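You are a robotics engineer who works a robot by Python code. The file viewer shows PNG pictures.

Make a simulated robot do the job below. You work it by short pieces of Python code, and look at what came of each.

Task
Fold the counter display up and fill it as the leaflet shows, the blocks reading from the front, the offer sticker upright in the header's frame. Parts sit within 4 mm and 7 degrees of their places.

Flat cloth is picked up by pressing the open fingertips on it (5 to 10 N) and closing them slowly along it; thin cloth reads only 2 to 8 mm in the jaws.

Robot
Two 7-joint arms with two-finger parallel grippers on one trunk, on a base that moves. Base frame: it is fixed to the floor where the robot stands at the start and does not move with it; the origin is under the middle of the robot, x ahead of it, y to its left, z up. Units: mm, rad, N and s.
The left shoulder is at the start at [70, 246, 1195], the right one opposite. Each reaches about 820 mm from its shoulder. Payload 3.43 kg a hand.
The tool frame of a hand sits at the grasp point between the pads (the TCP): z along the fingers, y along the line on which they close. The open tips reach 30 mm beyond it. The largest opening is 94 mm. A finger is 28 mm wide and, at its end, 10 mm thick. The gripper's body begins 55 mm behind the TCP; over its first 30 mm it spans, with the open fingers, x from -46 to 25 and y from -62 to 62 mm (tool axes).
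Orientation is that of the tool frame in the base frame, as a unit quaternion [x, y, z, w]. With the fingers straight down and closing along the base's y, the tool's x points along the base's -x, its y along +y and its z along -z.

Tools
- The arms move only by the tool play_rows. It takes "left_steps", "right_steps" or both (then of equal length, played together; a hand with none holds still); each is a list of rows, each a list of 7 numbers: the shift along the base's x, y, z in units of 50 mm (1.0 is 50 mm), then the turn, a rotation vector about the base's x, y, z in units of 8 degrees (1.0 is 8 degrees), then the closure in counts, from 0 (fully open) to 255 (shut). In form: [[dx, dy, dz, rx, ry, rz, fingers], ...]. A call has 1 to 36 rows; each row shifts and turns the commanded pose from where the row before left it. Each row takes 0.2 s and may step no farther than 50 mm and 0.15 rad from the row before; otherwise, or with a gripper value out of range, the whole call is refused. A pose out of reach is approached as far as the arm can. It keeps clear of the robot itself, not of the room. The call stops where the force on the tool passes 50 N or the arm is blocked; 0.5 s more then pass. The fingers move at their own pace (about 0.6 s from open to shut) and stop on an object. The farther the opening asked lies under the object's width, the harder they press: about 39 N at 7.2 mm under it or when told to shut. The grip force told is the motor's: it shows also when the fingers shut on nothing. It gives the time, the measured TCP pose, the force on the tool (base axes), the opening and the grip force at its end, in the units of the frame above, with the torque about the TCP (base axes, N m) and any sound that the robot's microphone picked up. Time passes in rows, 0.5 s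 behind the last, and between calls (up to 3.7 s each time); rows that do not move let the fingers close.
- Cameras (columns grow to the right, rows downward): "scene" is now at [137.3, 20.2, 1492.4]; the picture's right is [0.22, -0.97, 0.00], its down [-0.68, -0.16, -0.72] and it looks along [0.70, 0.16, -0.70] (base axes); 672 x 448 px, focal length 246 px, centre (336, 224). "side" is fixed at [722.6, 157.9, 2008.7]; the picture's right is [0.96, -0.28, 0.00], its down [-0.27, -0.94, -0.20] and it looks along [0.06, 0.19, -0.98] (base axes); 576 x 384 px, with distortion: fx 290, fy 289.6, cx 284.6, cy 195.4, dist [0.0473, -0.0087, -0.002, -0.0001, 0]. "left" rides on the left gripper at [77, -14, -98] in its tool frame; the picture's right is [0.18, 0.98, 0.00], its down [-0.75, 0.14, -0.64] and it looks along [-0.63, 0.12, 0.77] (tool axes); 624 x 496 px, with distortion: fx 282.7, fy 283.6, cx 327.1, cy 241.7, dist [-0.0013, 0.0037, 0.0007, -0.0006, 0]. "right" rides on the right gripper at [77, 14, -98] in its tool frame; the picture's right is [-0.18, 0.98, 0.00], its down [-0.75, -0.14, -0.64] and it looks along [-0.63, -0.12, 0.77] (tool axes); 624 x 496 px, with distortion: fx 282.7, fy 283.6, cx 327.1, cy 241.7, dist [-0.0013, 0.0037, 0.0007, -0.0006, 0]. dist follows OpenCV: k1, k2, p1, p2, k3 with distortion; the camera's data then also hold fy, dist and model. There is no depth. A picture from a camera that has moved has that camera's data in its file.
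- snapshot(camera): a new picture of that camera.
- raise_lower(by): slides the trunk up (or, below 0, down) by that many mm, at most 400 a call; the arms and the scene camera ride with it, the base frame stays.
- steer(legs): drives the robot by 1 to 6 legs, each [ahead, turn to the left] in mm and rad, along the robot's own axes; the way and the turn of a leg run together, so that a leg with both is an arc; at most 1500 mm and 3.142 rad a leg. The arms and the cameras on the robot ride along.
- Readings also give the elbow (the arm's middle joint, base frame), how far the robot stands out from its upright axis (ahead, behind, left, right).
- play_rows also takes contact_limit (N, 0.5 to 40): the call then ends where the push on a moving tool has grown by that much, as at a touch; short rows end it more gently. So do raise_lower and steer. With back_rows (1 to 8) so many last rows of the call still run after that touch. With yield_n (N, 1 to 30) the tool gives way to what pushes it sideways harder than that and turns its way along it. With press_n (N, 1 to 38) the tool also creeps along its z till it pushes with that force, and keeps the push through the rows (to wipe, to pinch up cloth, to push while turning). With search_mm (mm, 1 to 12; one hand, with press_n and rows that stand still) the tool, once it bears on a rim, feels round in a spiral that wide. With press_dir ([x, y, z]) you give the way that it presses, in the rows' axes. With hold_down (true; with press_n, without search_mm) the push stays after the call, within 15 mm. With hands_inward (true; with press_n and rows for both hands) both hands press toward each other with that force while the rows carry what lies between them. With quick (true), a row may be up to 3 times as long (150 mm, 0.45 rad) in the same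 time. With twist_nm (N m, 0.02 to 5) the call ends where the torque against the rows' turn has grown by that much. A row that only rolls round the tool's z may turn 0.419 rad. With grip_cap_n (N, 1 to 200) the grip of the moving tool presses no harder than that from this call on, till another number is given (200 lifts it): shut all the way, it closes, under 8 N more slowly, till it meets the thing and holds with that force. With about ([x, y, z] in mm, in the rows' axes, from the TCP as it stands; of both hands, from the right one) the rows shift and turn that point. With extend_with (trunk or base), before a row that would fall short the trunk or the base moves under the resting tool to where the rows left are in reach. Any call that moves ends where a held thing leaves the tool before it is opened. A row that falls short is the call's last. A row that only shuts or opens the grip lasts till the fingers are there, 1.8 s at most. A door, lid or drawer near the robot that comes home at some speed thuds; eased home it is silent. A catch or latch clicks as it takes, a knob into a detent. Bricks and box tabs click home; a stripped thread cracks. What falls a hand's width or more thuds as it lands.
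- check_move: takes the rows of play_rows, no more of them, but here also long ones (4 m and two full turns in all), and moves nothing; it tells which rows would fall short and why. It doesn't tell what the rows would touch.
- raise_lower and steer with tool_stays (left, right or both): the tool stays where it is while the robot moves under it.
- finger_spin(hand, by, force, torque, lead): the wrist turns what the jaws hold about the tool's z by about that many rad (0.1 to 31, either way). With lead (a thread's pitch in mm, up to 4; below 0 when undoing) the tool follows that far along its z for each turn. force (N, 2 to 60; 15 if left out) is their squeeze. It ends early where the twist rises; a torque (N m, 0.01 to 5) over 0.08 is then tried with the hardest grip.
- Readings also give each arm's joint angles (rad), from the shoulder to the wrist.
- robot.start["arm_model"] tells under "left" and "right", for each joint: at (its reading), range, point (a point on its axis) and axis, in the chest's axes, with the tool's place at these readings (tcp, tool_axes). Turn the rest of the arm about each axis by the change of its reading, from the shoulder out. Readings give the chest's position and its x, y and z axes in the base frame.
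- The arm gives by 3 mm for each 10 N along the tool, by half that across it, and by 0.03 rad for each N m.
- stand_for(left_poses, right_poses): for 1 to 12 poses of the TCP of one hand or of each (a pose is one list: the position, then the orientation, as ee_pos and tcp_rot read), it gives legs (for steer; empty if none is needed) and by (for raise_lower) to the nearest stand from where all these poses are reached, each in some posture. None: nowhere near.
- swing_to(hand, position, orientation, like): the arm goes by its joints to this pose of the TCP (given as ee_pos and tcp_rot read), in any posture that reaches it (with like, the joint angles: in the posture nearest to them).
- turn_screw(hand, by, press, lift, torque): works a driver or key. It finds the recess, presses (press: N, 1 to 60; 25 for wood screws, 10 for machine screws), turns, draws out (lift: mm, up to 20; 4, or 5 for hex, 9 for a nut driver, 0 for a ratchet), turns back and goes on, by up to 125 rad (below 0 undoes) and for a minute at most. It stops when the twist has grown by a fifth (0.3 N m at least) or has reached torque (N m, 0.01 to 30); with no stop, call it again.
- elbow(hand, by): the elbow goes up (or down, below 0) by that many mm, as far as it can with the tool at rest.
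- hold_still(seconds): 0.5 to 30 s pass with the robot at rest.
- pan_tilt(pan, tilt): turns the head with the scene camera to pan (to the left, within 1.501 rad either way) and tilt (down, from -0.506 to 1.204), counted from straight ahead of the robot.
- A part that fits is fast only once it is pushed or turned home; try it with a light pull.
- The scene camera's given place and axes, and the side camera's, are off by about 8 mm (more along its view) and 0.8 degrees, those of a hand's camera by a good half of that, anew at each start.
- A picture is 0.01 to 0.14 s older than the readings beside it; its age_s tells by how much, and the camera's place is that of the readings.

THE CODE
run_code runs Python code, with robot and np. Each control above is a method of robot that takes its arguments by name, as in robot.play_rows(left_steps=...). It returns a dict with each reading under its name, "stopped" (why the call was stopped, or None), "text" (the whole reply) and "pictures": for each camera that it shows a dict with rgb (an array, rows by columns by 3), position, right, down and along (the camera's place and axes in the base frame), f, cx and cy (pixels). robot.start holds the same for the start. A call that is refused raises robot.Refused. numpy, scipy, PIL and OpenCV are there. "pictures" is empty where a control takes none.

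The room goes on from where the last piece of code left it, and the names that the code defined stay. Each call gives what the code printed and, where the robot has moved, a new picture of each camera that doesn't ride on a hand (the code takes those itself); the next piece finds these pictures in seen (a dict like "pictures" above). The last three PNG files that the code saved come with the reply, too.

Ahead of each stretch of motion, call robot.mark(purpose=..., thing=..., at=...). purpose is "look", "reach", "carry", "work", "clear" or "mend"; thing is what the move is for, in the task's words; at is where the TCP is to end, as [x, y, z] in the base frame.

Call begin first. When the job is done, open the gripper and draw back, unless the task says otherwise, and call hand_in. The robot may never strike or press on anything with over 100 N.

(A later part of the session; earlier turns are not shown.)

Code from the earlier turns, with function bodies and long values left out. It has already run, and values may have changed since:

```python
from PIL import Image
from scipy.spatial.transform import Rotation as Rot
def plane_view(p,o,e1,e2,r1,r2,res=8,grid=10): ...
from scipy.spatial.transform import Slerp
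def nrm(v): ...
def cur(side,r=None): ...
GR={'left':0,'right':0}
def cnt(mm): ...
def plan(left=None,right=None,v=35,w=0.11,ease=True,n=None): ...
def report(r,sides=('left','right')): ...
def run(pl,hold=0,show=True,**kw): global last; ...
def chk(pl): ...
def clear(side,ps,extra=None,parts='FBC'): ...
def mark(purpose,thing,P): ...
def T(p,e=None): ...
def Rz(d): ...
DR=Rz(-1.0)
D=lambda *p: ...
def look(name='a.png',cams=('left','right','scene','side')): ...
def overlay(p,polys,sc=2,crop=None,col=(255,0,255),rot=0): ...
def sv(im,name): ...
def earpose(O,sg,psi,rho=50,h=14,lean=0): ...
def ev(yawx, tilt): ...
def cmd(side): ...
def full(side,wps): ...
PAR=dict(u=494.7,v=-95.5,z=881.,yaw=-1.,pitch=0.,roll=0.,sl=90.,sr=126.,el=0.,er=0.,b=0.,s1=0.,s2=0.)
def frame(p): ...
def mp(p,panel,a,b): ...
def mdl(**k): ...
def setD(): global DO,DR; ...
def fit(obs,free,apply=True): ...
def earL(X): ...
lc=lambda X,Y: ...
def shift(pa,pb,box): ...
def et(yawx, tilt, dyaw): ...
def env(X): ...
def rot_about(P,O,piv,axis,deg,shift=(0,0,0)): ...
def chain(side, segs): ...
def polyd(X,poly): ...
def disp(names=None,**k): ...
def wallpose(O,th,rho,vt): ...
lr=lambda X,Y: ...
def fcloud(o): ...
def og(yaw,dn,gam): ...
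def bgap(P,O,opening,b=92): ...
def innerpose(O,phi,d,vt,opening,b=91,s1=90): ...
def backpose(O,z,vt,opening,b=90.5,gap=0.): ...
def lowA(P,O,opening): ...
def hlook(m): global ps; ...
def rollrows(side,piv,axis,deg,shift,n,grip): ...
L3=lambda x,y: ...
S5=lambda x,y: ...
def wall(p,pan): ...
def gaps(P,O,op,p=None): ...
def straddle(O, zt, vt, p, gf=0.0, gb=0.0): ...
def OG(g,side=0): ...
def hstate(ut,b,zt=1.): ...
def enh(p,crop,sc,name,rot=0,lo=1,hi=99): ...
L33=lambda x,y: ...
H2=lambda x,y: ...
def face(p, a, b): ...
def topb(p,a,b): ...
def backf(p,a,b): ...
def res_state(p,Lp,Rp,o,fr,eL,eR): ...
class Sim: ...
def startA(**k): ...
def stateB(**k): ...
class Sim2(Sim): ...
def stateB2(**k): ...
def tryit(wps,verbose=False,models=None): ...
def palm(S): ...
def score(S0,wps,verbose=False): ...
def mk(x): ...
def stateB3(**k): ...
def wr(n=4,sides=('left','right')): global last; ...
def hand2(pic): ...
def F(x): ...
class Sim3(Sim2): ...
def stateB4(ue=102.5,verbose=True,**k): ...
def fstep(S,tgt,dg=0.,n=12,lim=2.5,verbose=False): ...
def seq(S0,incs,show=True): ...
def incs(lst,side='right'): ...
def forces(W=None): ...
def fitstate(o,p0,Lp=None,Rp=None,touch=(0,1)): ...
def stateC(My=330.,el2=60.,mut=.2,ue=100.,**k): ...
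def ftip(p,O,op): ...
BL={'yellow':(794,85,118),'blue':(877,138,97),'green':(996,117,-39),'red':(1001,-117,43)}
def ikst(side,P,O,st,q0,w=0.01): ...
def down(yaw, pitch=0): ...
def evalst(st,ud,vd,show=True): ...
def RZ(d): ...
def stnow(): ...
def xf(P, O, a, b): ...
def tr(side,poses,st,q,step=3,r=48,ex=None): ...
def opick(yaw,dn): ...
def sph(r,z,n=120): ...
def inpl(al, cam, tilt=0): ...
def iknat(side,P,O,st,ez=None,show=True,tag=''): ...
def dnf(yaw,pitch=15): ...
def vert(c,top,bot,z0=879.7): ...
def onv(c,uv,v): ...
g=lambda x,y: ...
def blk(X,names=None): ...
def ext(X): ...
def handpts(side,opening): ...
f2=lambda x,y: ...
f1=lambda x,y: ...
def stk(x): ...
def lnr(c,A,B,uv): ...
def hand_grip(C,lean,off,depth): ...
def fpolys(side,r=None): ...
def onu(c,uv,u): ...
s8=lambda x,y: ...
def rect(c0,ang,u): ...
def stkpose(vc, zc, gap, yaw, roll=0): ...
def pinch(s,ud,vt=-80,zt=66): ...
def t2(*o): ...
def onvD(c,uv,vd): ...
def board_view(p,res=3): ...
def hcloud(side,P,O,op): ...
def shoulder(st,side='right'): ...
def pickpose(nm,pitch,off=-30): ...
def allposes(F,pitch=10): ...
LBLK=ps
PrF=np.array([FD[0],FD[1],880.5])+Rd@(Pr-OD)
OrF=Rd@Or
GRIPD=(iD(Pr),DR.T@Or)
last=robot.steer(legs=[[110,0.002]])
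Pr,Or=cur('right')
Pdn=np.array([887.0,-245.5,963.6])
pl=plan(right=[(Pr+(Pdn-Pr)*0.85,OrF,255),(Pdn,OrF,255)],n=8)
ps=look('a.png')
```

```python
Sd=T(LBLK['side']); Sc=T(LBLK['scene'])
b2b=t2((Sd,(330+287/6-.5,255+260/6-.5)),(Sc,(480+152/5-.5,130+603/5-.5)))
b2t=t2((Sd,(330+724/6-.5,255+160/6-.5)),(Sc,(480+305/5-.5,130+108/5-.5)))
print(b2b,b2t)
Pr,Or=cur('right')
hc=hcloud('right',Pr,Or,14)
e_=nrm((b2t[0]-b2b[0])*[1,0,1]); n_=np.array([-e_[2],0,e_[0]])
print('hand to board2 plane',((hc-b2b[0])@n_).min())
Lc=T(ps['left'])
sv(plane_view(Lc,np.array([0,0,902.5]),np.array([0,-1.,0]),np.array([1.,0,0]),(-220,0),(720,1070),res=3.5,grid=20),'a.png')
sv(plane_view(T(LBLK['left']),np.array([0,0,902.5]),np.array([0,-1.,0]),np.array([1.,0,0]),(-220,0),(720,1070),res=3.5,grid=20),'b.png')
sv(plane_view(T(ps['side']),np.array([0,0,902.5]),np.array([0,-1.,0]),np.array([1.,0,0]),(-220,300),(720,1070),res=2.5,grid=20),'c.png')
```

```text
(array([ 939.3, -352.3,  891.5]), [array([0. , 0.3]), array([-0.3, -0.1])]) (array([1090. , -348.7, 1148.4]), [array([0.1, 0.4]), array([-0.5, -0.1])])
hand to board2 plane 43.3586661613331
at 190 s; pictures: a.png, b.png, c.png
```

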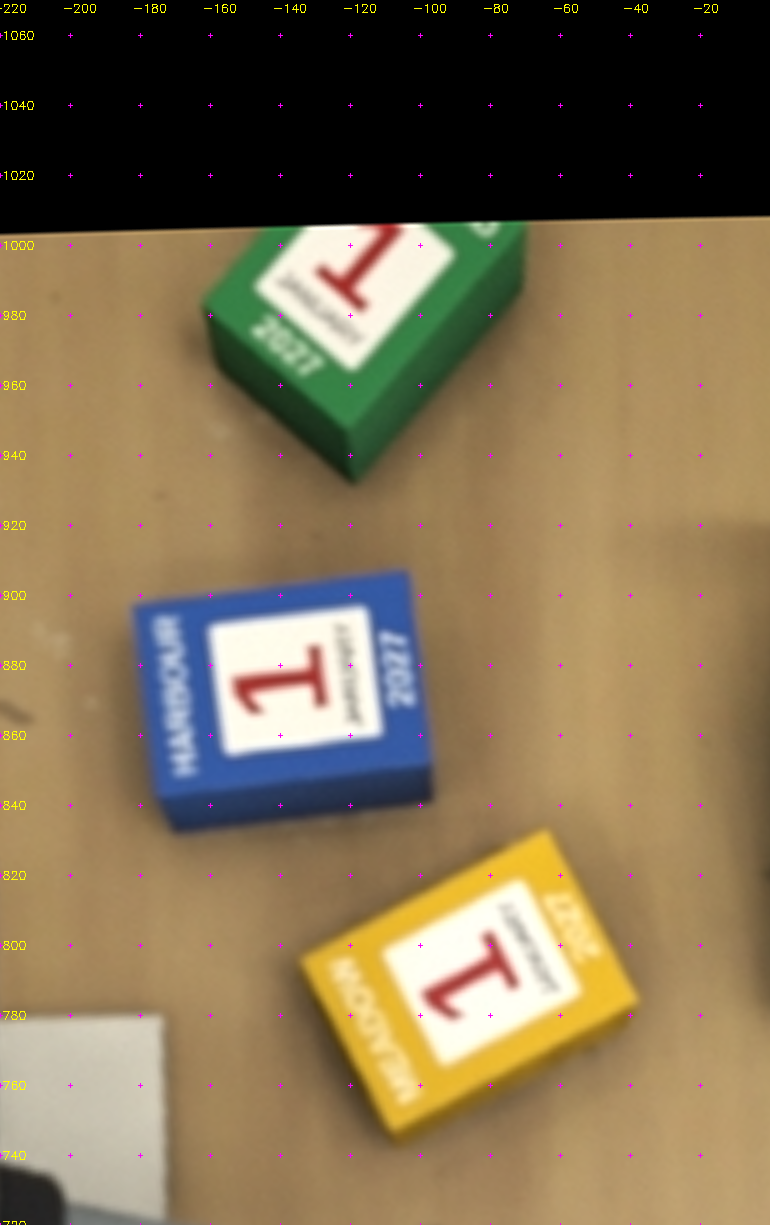

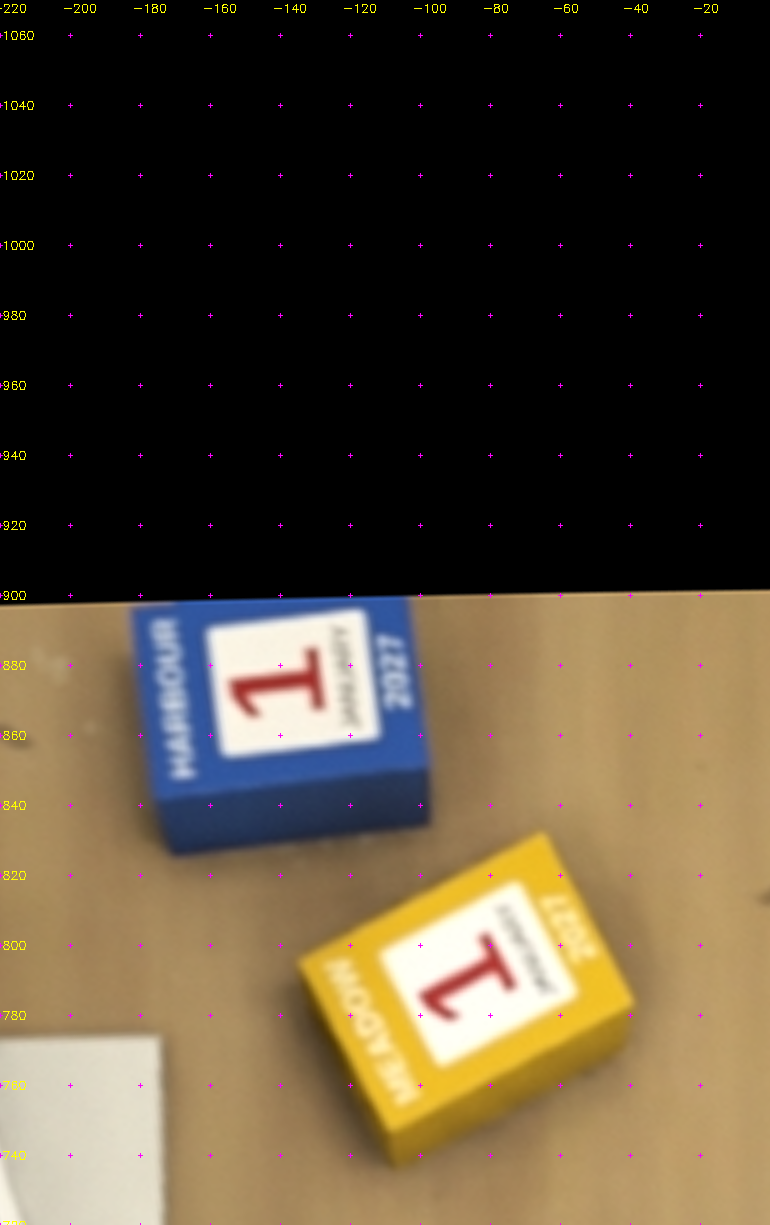

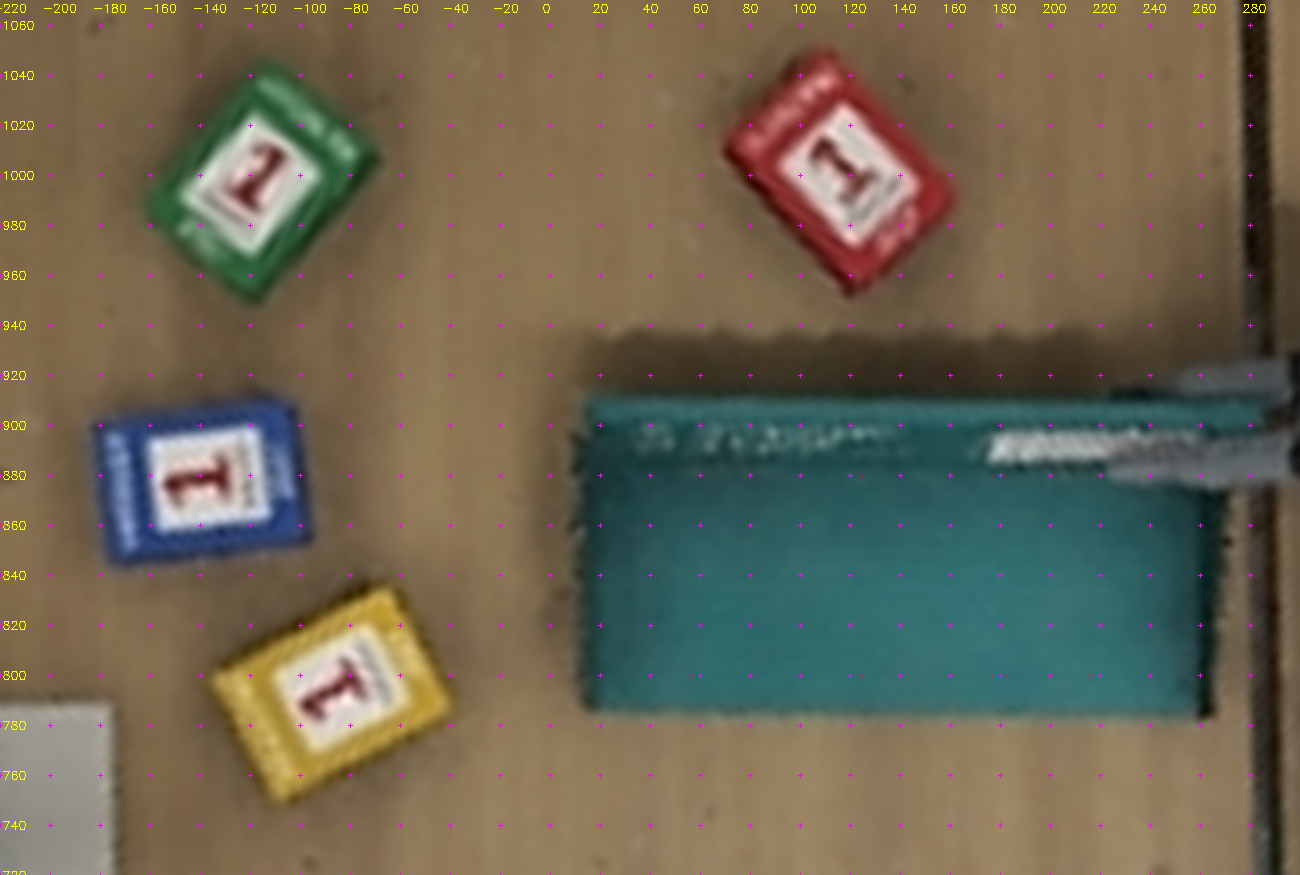

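```python
BL.update(yellow=(793,85.6,118),blue=(877.5,139.7,97.1),green=(997.5,116,-39.8),red=(1001.5,-116,43))
Pr,Or=cur('right')
# display pose from the hand
DRn=Or@GRIPD[1].T; yawn=np.degrees(np.arctan2(DRn[1,0],DRn[0,0])); On=Pr-DRn@GRIPD[0]
print(On,yawn)
PAR.update(u=On[0],v=On[1],yaw=yawn); setD(); M_=mdl()
Pb=Pr-Or[:,2]*66+np.array([-6,0,0])
mark('clear','counter display',Pb)
last=robot.play_rows(right_steps=[[0,0,0,0,0,0,cnt(32)]],grip_cap_n=200); GR['right']=cnt(32); report(last)
if last['stopped'] is None:
    pl=plan(right=[(Pr-Or[:,2]*33+np.array([-1.5,0,0]),Or,cnt(46)),(Pb,Or,cnt(56))],n=6)
    run(pl)
ps=look('a.png')
Lc,Rc,Sc=T(ps['left']),T(ps['right']),T(ps['scene'])
fr=np.array([D(99.9,-24.3,110.8),D(99.9,-108.3,110.8),D(99.3,-108.3,35.5),D(99.3,-24.3,35.5),D(99.9,-24.3,110.8)])
sv(overlay(ps['right'],M_+[fr],sc=3,crop=(170,20,450,320),rot=2),'a.png')
Image.fromarray(ps['right']['rgb'][120:260,290:390]).resize((900,1260),Image.BICUBIC).save('b.png')
sv(plane_view(Sc,D(100,0,0),-DR[:,1],DR[:,2],(0,135),(0,135),res=7,grid=10),'c.png')
```

```text
[ 785.8 -144.1  881.3] -0.05988808522021347
t 190.2 stopped: None
  left TCP [ 633.7  102.1 1162.9] tip [ 633.9   86.1 1137.5] z [0.006, -0.533, -0.846] x [0.005, -0.846, 0.533] F [ 0.6 -0.8  0.3] M [-0.02, 0.03, -0.01] open 35.4 gf 0.0 q [1.87, 0.98, 1.73, 2.37, 1.66, 1.39, -0.54]
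  right TCP [ 889.  -246.3  962.1] tip [ 888.9 -221.8  944.8] z [-0.004, 0.818, -0.575] x [-0.002, -0.575, -0.818] F [ 0.1 -0.2  0.8] M [0.05, -0.01, 0.02] open 32.4 gf 0.0 q [1.61, 0.94, 1.09, 1.12, 0.11, -1.48, -1.4]
  >> left_mean force: [-0.07, 0.14, 0.26]
  >> right_mean force: [-0.18, 0.19, 1.0]
  >> right joints allow a turn about the tool's z of: [4.712, -1.745]
t 192.2 stopped: None
  left TCP [ 633.3  102.2 1163. ] tip [ 633.5   86.2 1137.6] z [0.006, -0.533, -0.846] x [0.005, -0.846, 0.533] F [ 0.2 -0.5 -0.8] M [-0.01, 0.01, -0.05] open 35.4 gf 0.1 q [1.87, 0.98, 1.73, 2.37, 1.66, 1.39, -0.54]
  right TCP [ 882.5 -299.4 1003.1] tip [ 882.2 -274.9  985.8] z [-0.008, 0.817, -0.576] x [0.002, -0.576, -0.817] F [-0.6  0.7 -0.4] M [-0.01, -0.04, -0.01] open 56.5 gf 0.0 q [1.69, 1.0, 1.08, 1.06, 0.17, -1.68, -1.32]
  >> right joints allow a turn about the tool's z of: [4.712, -1.92]
at 192 s; pictures: scene, side, a.png, b.png, c.png
```

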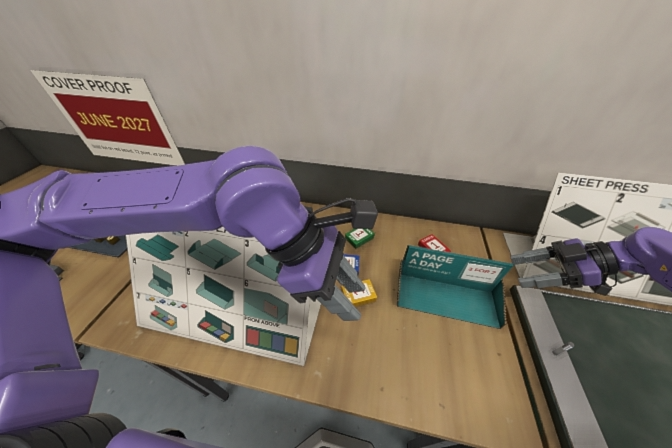

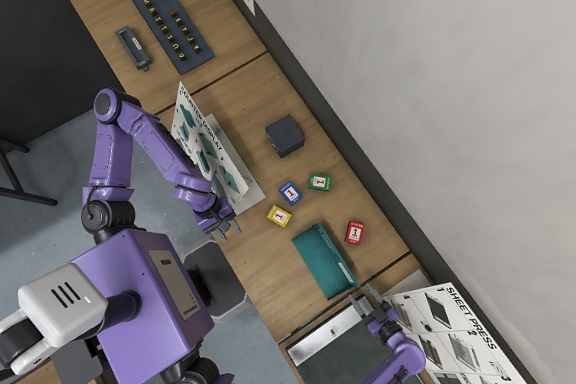

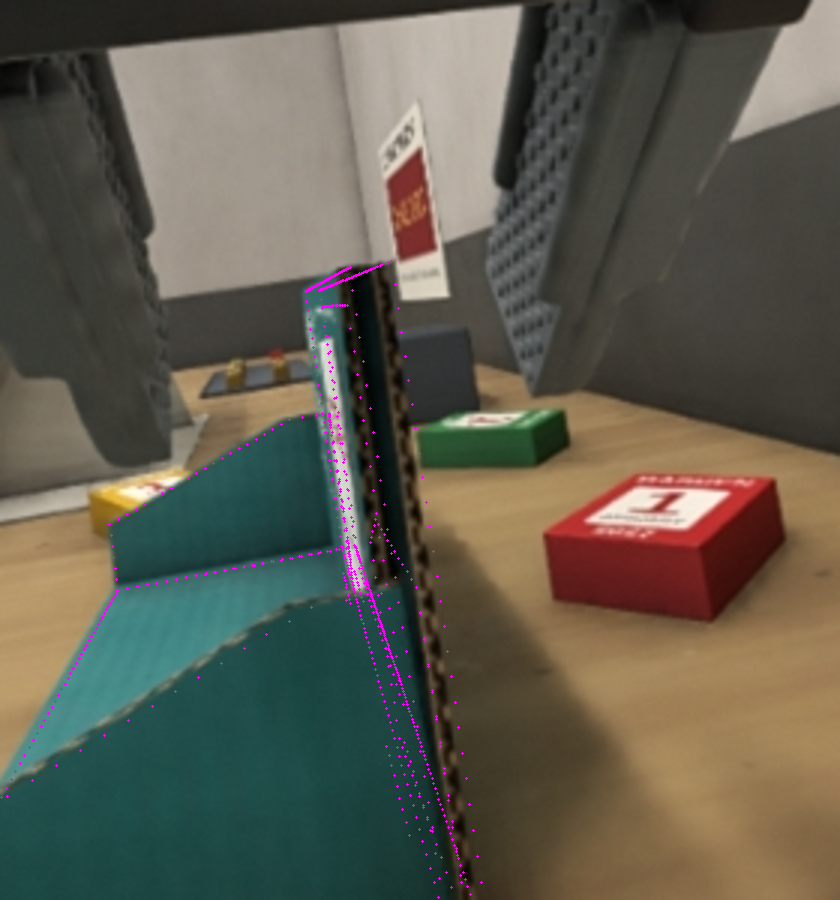

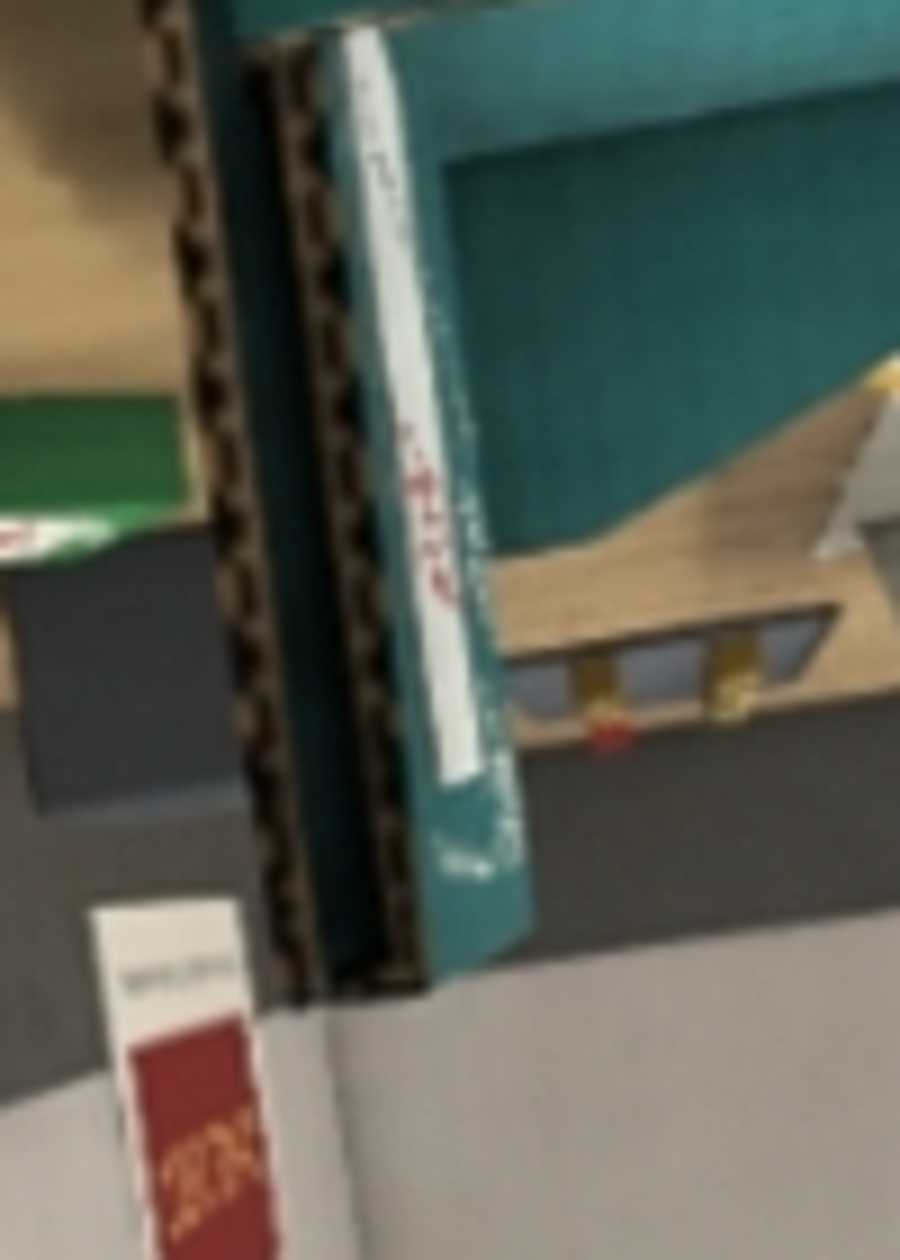

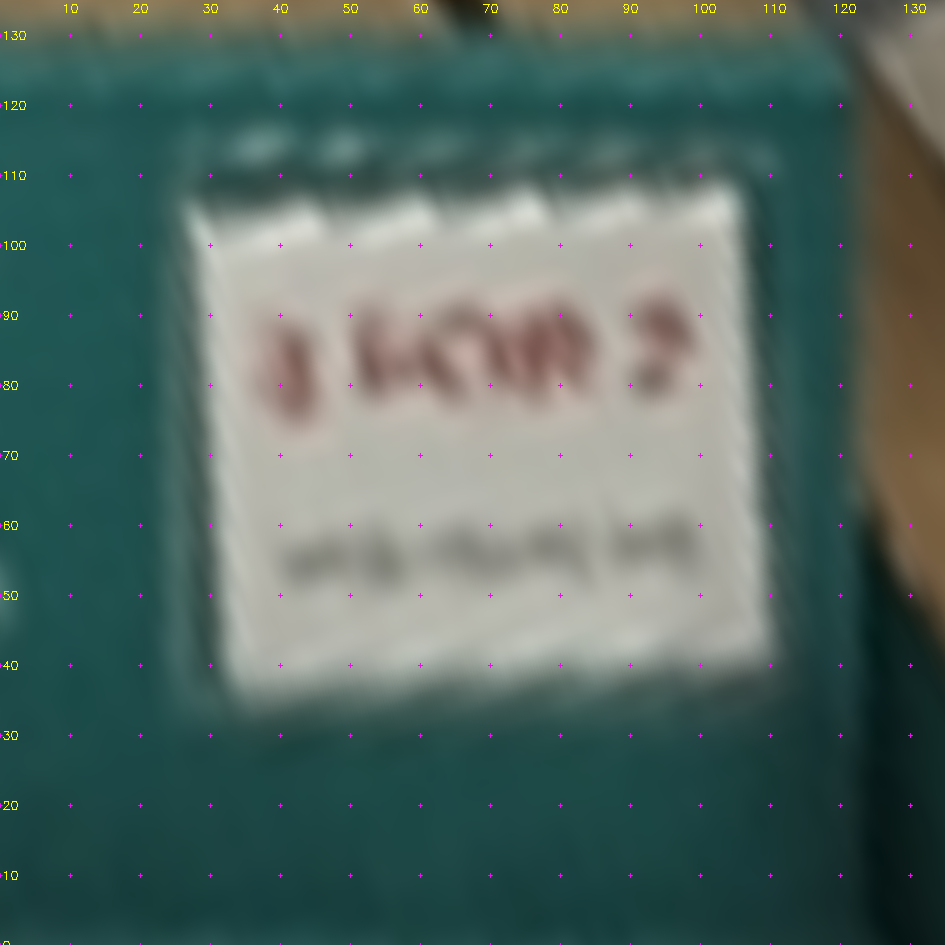

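```python
STKP=ps
print('stk TR',onvD(Rc,(338.9,206.7),-102.5),'stk TL',onvD(Rc,(342.8,205.1),-28))
print('frm TR',onvD(Rc,(338.7,214.3),-108.3),'frm TL',onvD(Rc,(343.6,216.7),-24.3))
print('hdr',onvD(Rc,(290+428/9-.5,120+990/9-.5),-120.5),onvD(Rc,(290+532/9-.5,120+925/9-.5),120.5))
sv(overlay(ps['left'],M_,sc=5,crop=(20,0,240,130)),'a.png')
Image.fromarray(ps['left']['rgb'][0:130,20:240]).resize((1320,780),Image.BICUBIC).save('b.png')
sv(overlay(ps['scene'],M_,sc=9,crop=(385,235,525,340)),'c.png')
```

```text
stk TR [  96.5 -102.5  104.4] stk TL [ 97.5 -28.  100.1]
frm TR [  96.9 -108.3  109. ] frm TL [ 98.4 -24.3 110. ]
hdr [  98.2 -120.5  117.2] [ 99.7 120.5 117.2]
at 192 s; pictures: a.png, b.png, c.png
```

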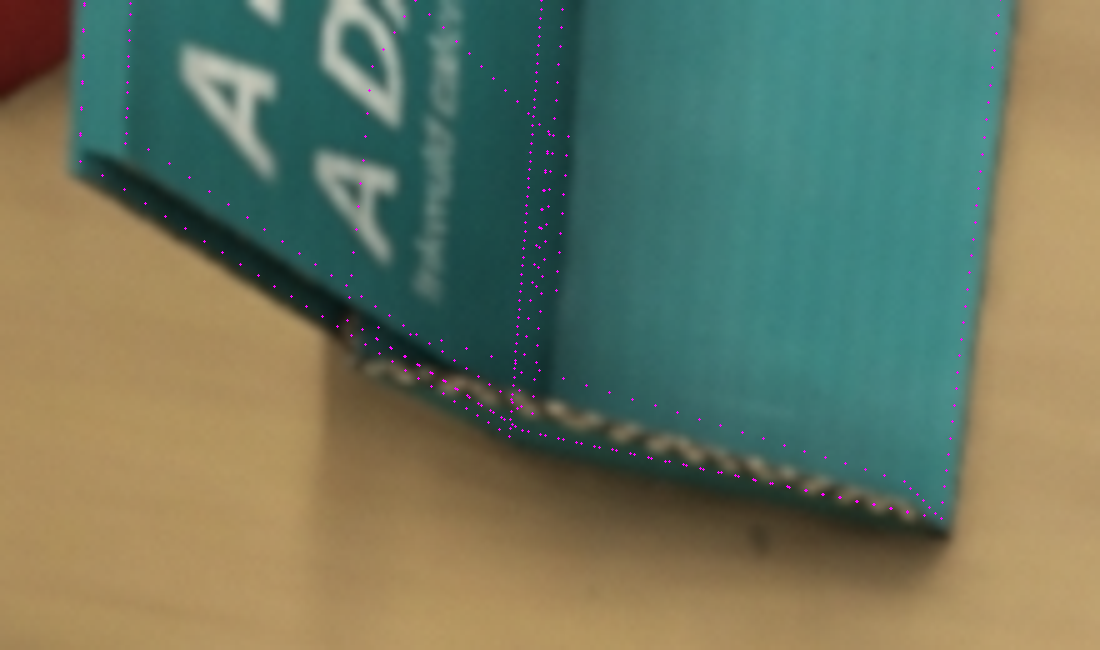

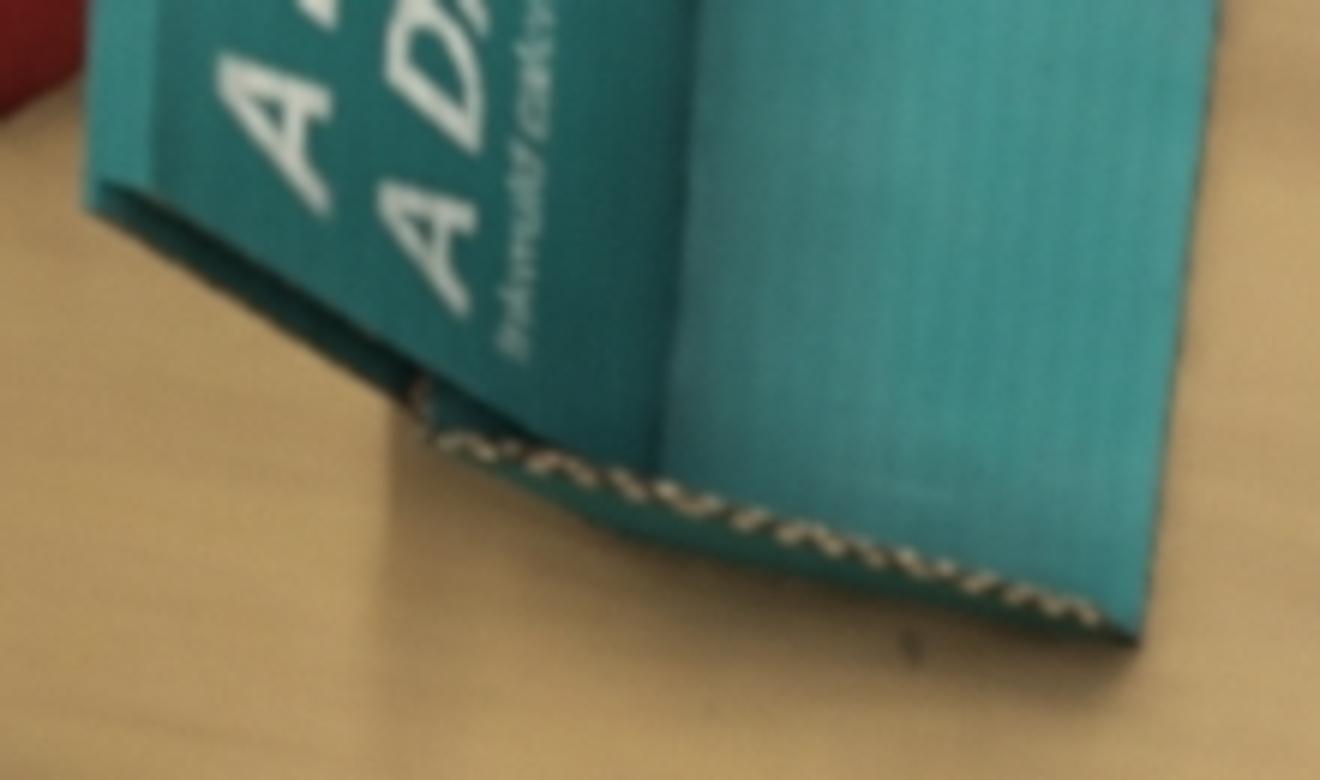

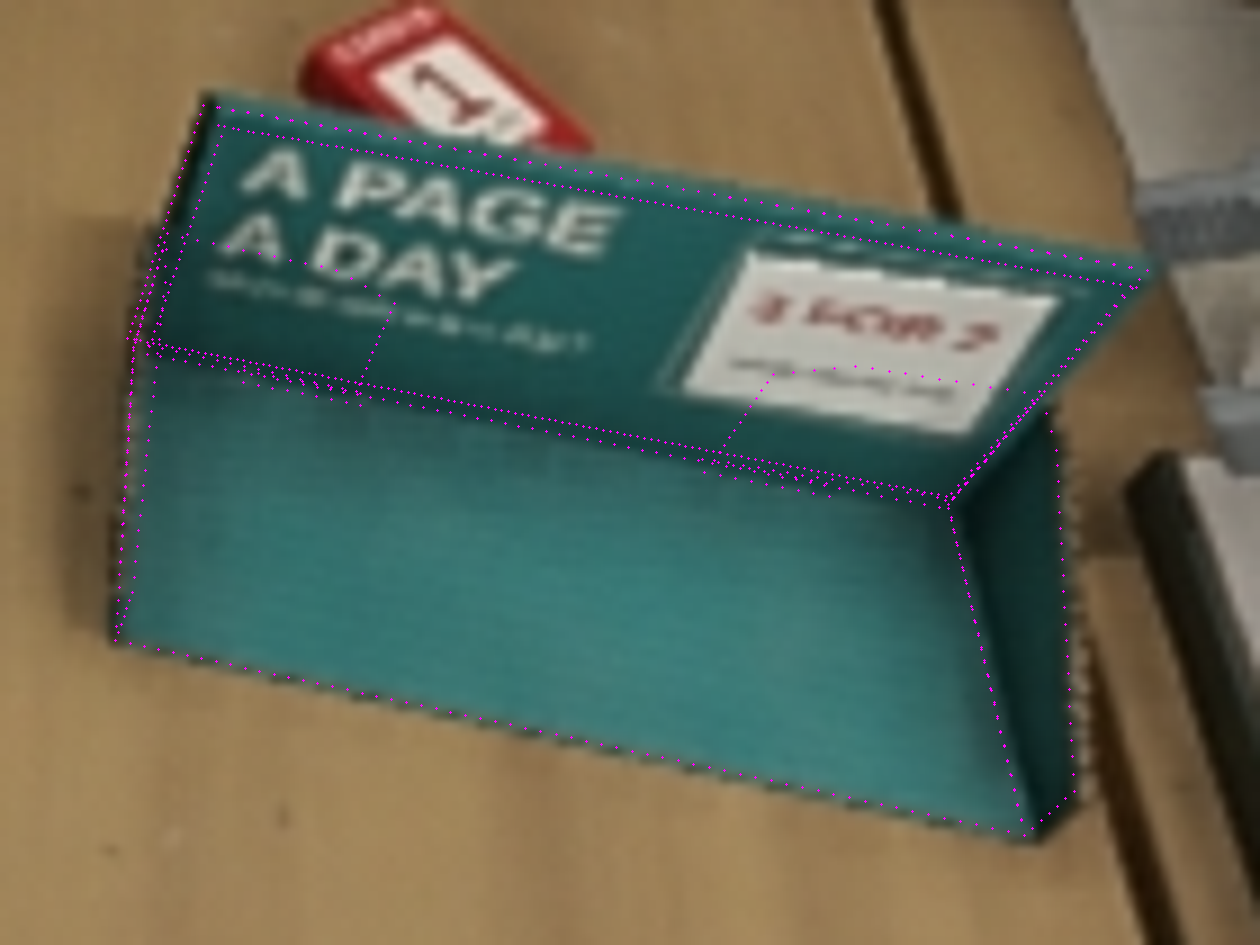

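```python
PAR.update(u=784.3,v=-143.3,yaw=-0.1); setD(); M_=mdl()
st0=stnow(); th=np.radians(22-st0[2]); Ld=32
stF=(st0[0]+Ld*np.sin(th)/th, st0[1]+Ld*(1-np.cos(th))/th,22,st0[3]); print(stF)
PIT=10
Pp,Op=pickpose('yellow',PIT,-33)
Ph=Pp+np.array([0,0,75])
Ph0,Oh0=xf(Ph,Op,stF,st0); print(Pp,Ph0)
Pr,Or=cur('right')
S_=Slerp([0,1],Rot.from_matrix([Or,Oh0]))
G=cnt(78)
Rw=[(np.array([828,-298,1006.]),S_(0.15).as_matrix(),cnt(60)),(np.array([772,-225,1003.]),S_(0.6).as_matrix(),cnt(70)),(Ph0,Oh0,G)]
pl=plan(right=Rw,n=14)
for w in pl['right']: print(w[0].round(0), w[1][:,2].round(2))
chk(pl); clear('right',pl['right'],ext)
q=tr('right',pl['right'],st0,np.array(last['right_joint angles']),r=45)
for f in [0.25,0.5,0.75,1]:
    t_=th*f; st=(st0[0]+Ld*np.sin(t_)/th, st0[1]+Ld*(1-np.cos(t_))/th,st0[2]+np.degrees(t_),st0[3])
    P_,O_=xf(Ph0,Oh0,st0,st); print(P_.round()); clear('right',[(P_,O_,G)],ext)
    P_,O_=xf(*cur('left'),st0,st); clear('left',[(P_,O_,G)],ext)
q=tr('right',[(Ph,Op,G),(Pp,Op,G)],stF,np.array(q),r=45,step=1); clear('right',[(Pp,Op,G)],ext)
```

```text
(np.float64(345.00936237895974), np.float64(57.55043211448914), 22, np.float64(4.299999999999727))
[806.   61.1 915.5] [ 743.  -116.9  990.5]
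[ 882. -299. 1003.] [-0.   0.8 -0.6]
[ 869. -299. 1004.] [-0.   0.8 -0.6]
[ 844. -299. 1006.] [-0.   0.8 -0.7]
[ 823. -297. 1006.] [-0.   0.7 -0.7]
[ 810. -289. 1006.] [-0.   0.6 -0.8]
[ 799. -277. 1005.] [-0.   0.5 -0.8]
[ 790. -262. 1005.] [-0.   0.5 -0.9]
[ 781. -246. 1004.] [-0.   0.4 -0.9]
[ 774. -229. 1003.] [-0.   0.3 -1. ]
[ 766. -211. 1002.] [-0.   0.2 -1. ]
[ 759. -191. 1000.] [ 0.   0.1 -1. ]
[ 753. -170.  998.] [ 0.  0. -1.]
[ 747. -146.  995.] [ 0.  -0.1 -1. ]
[ 744. -126.  992.] [ 0.  -0.1 -1. ]
[ 743. -117.  990.] [ 0.  -0.2 -1. ]
14 rows: every row is in reach
right clearance {('F', 'board2'): (2.1, 0), ('F', 'display'): (2.2, 2), ('B', 'board2'): (-7.9, 0), ('C', 'board2'): (34.2, 0), ('F', 'bolt'): (46.5, 3), ('B', 'bolt'): (56.2, 3)}
   0 [1.68, 1.0, 1.08, 1.05, 0.18, -1.69, -1.32] e0 m1.02 d570 elbow [ 563. -424. 1207.] wrist [ 884. -455. 1113.]
   3 [1.88, 1.25, 1.02, 1.48, -0.21, -1.52, -1.18] e0 m1.04 d502 elbow [ 500. -461. 1221.] wrist [ 826. -428. 1144.]
   6 [2.01, 1.31, 0.99, 1.79, -0.61, -1.45, -0.88] e0 m0.72 d437 elbow [ 482. -468. 1228.] wrist [ 792. -350. 1173.]
   9 [2.09, 1.18, 0.95, 2.01, -0.87, -1.47, -0.51] e0 m0.50 d387 elbow [ 508. -454. 1251.] wrist [ 767. -250. 1188.]
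   12 [2.12, 0.86, 0.92, 2.09, -0.96, -1.51, -0.13] e0 m0.42 d366 elbow [ 571. -397. 1294.] wrist [ 745. -132. 1184.]
   14 [2.12, 0.68, 0.92, 2.07, -0.94, -1.54, -0.01] e0 m0.45 d373 elbow [ 598. -358. 1310.] wrist [ 739.  -84. 1178.]
   links {'board2': (1, 0)} max dq 0.18
[765. -75. 990.]
right clearance {('F', 'display'): (51.1, 0)}
left clearance {('F', 'board'): (43.5, 0), ('B', 'board'): (59.7, 0)}
[783. -31. 990.]
right clearance {('F', 'display'): (30.6, 0)}
left clearance {('F', 'board'): (32.1, 0)}
[797.  15. 990.]
right clearance {('F', 'blocks'): (58.6, 0), ('F', 'display'): (43.1, 0)}
left clearance {('F', 'board'): (36.3, 0)}
[806.  61. 990.]
right clearance {('F', 'blocks'): (56.3, 0), ('B', 'board'): (37.8, 0)}
left clearance {('F', 'board'): (42.8, 0), ('F', 'gus'): (54.5, 0)}
   0 [2.12, 0.68, 0.92, 2.07, -0.94, -1.54, -0.01] e0 m0.45 d373 elbow [ 762. -217. 1310.] wrist [ 790.   90. 1178.]
   1 [1.95, 0.64, 0.87, 2.02, -1.15, -1.4, 0.01] e0 m0.50 d385 elbow [ 779. -199. 1273.] wrist [ 790.   90. 1103.]
   links {'board': (47, 0)} max dq 0.21
right clearance {('F', 'table'): (4.5, 0), ('F', 'blocks'): (6.4, 0), ('F', 'display'): (42.4, 0), ('B', 'board'): (52.2, 0), ('B', 'blocks'): (54.2, 0), ('C', 'display'): (52.9, 0)}
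at 192 s; pictures: scene, side
```

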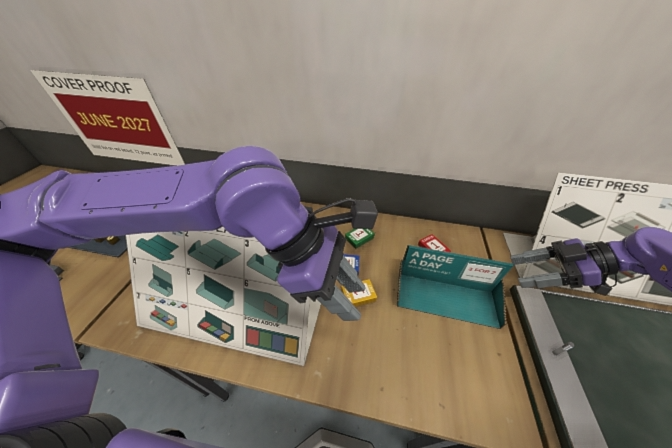

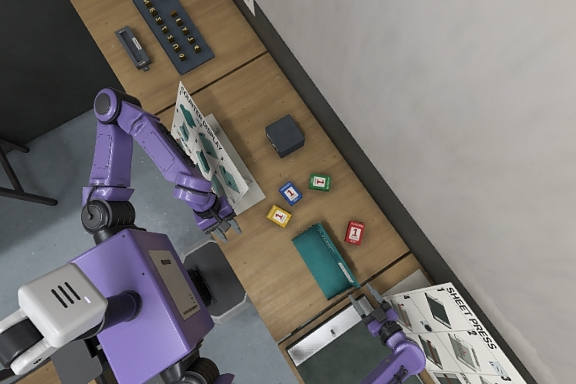

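```python
env_old=env
B2P=np.array([[939,-350,891.],[1090,-350,1149],[1090,-760,1149],[939,-760,891]])
def env(P):
    d=env_old(P); d['board2']=polyd(P,B2P); return d
Rw=[(np.array([840,-306,1026.]),S_(0.12).as_matrix(),cnt(58)),(np.array([776,-228,1016.]),S_(0.6).as_matrix(),cnt(70)),(Ph0,Oh0,G)]
pl=plan(right=Rw,n=14)
chk(pl); clear('right',pl['right'],ext)
cl=[min(ext(hcloud('right',w[0],w[1],58))['display']) for w in pl['right']]; print(np.round(cl,1))
```

```text
14 rows: every row is in reach
right clearance {('F', 'display'): (8.9, 1), ('F', 'bolt'): (56.4, 4)}
[18.8  9.5 13.8 22.  29.4 38.8 44.  51.2 59.3 67.2 74.9 82.1 86.2 80.  77.1]
at 192 s; pictures: scene, side
```

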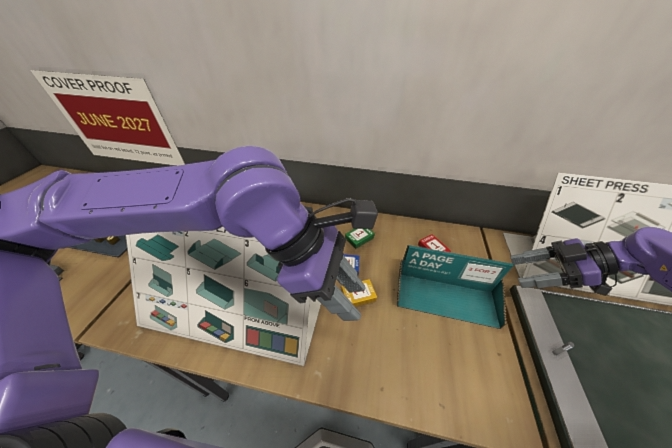

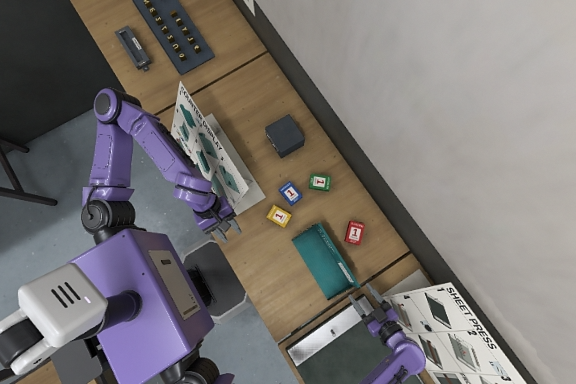

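```python
mark('reach','yellow block',Pp)
run(pl)
ps=look('a.png'); TRAY0=ps
sv(overlay(ps['right'],M_,sc=2),'b.png')
```

```text
t 195.5 stopped: None
  left TCP [ 633.2  102.  1163.1] tip [ 633.4   86.1 1137.7] z [0.007, -0.53, -0.848] x [0.005, -0.848, 0.53] F [ 0.4 -0.6  0. ] M [0.02, -0.03, 0.02] open 35.4 gf 0.0 q [1.87, 0.98, 1.74, 2.37, 1.67, 1.4, -0.54]
  right TCP [ 744.1 -117.2  991.1] tip [ 744.8 -122.4  961.6] z [0.023, -0.171, -0.985] x [0.104, -0.979, 0.173] F [ 0.1 -0.5  1.1] M [0.01, 0.02, 0.0] open 77.2 gf 0.1 q [2.13, 0.68, 0.91, 2.06, -0.93, -1.54, -0.01]
  >> right joints allow a turn about the tool's z of: [4.189, -3.665]
at 195 s; pictures: scene, side, b.png
```

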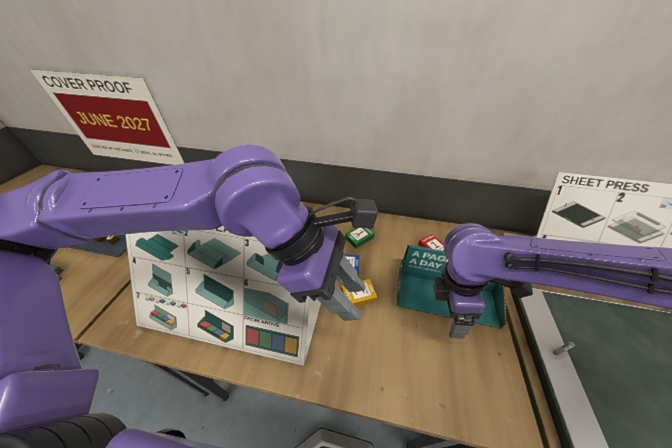

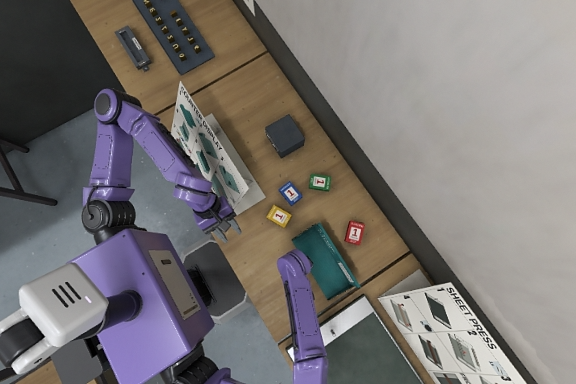

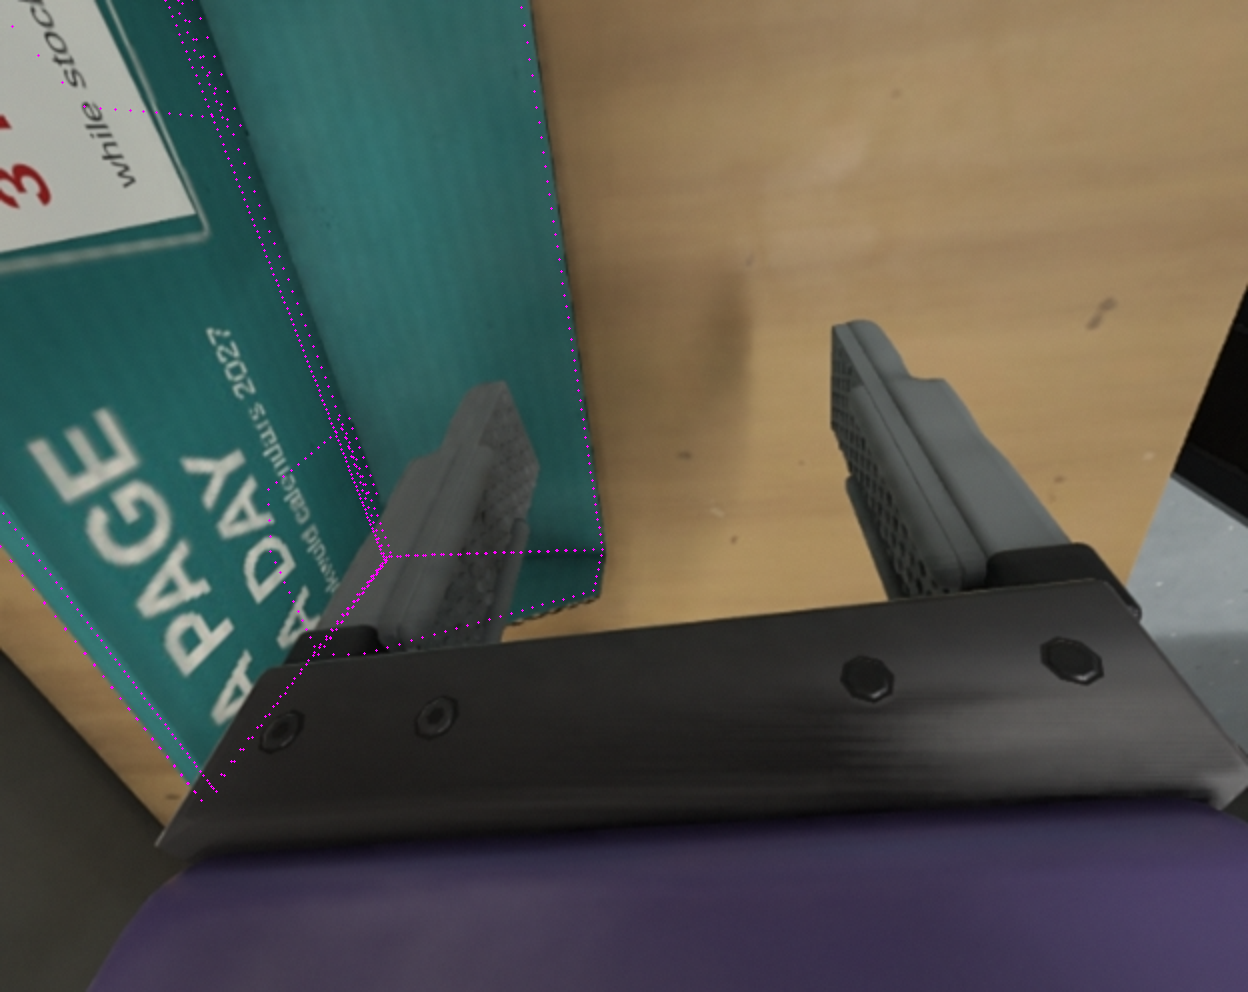

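```python
Rc=T(ps['right'])
sv(plane_view(Rc,D(99.7,0,0),-DR[:,1],DR[:,2],(0,100),(0,110),res=10,grid=5),'a.png')
sv(plane_view(Rc,D(0,0,2),-DR[:,1],DR[:,0],(-140,120),(-20,120),res=5,grid=10),'b.png')
```

```text
at 195 s; pictures: a.png, b.png
```

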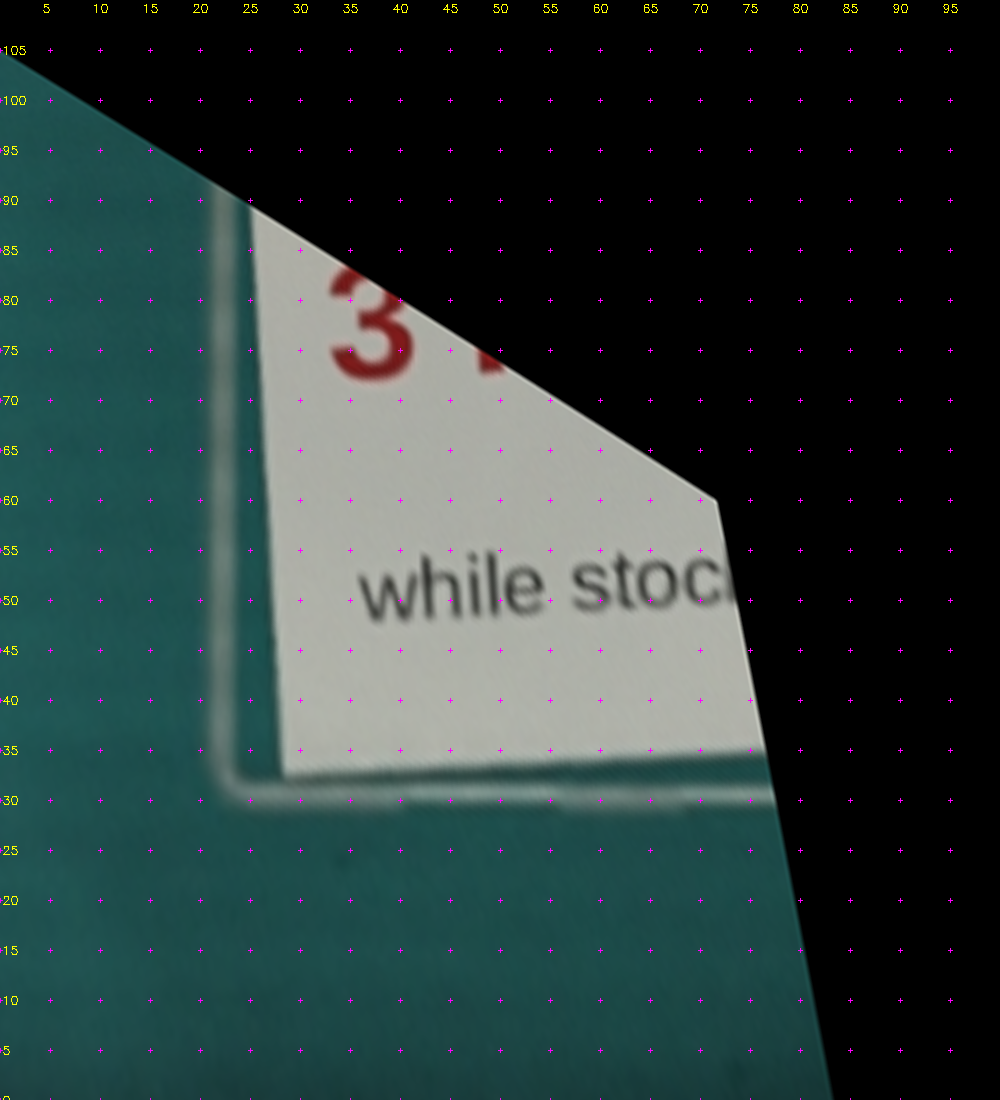

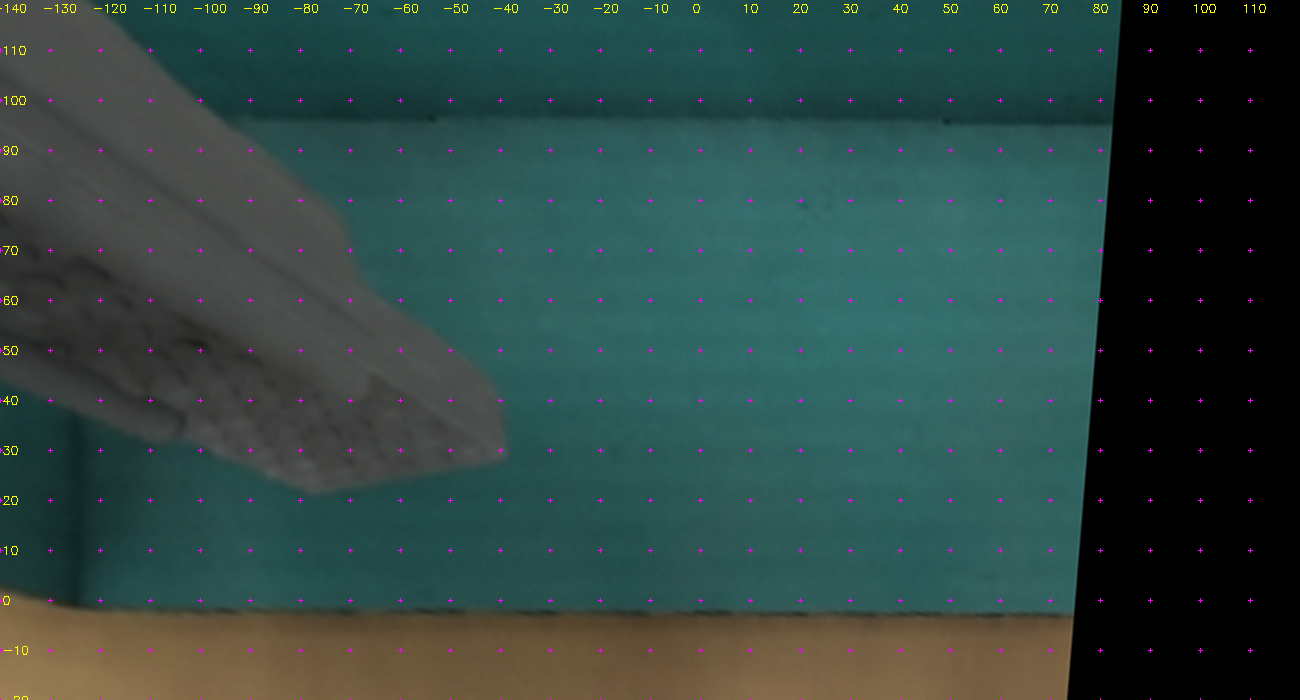

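```python
PAR.update(u=782.3,v=-141.3,yaw=-0.15); setD(); M_=mdl()
mark('reach','yellow block',Pp)
last=robot.steer(legs=[[Ld,float(th)]]); report(last); print(stnow())
ps=look('a.png')
def blkpoly(u,v,y,z=902.5):
    R_=Rot.from_euler('z',y,degrees=True).as_matrix()
    return np.array([[u,v,z]])+np.array([[40,28,0],[40,-28,0],[-40,-28,0],[-40,28,0],[40,28,0]])@R_.T
sv(overlay(ps['right'],M_+[blkpoly(*b) for b in BL.values()],sc=2),'b.png')
sv(plane_view(T(ps['right']),np.array([0,0,902.5]),np.array([0,-1.,0]),np.array([1.,0,0]),(-200,0),(720,930),res=5,grid=10),'c.png')
```

```text
t 197.2 stopped: None
  left TCP [ 623.   221.2 1163.3] tip [ 629.1  206.5 1137.9] z [0.204, -0.49, -0.847] x [0.319, -0.785, 0.531] F [ 0.5 -0.   0.6] M [0.01, -0.05, -0.01] open 35.4 gf 0.0 q [1.87, 0.98, 1.74, 2.37, 1.67, 1.4, -0.54]
  right TCP [804.1  59.1 991.5] tip [806.6  54.5 962. ] z [0.082, -0.153, -0.985] x [0.459, -0.871, 0.173] F [ 0.4  0.1 -0.7] M [0.02, -0.01, -0.03] open 77.2 gf 0.1 q [2.14, 0.67, 0.91, 2.06, -0.93, -1.54, -0.01]
(np.float64(346.002741462085), np.float64(55.45153650460546), np.float64(21.889024733634063), np.float64(2.0999999999996817))
at 197 s; pictures: scene, side, b.png, c.png
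```

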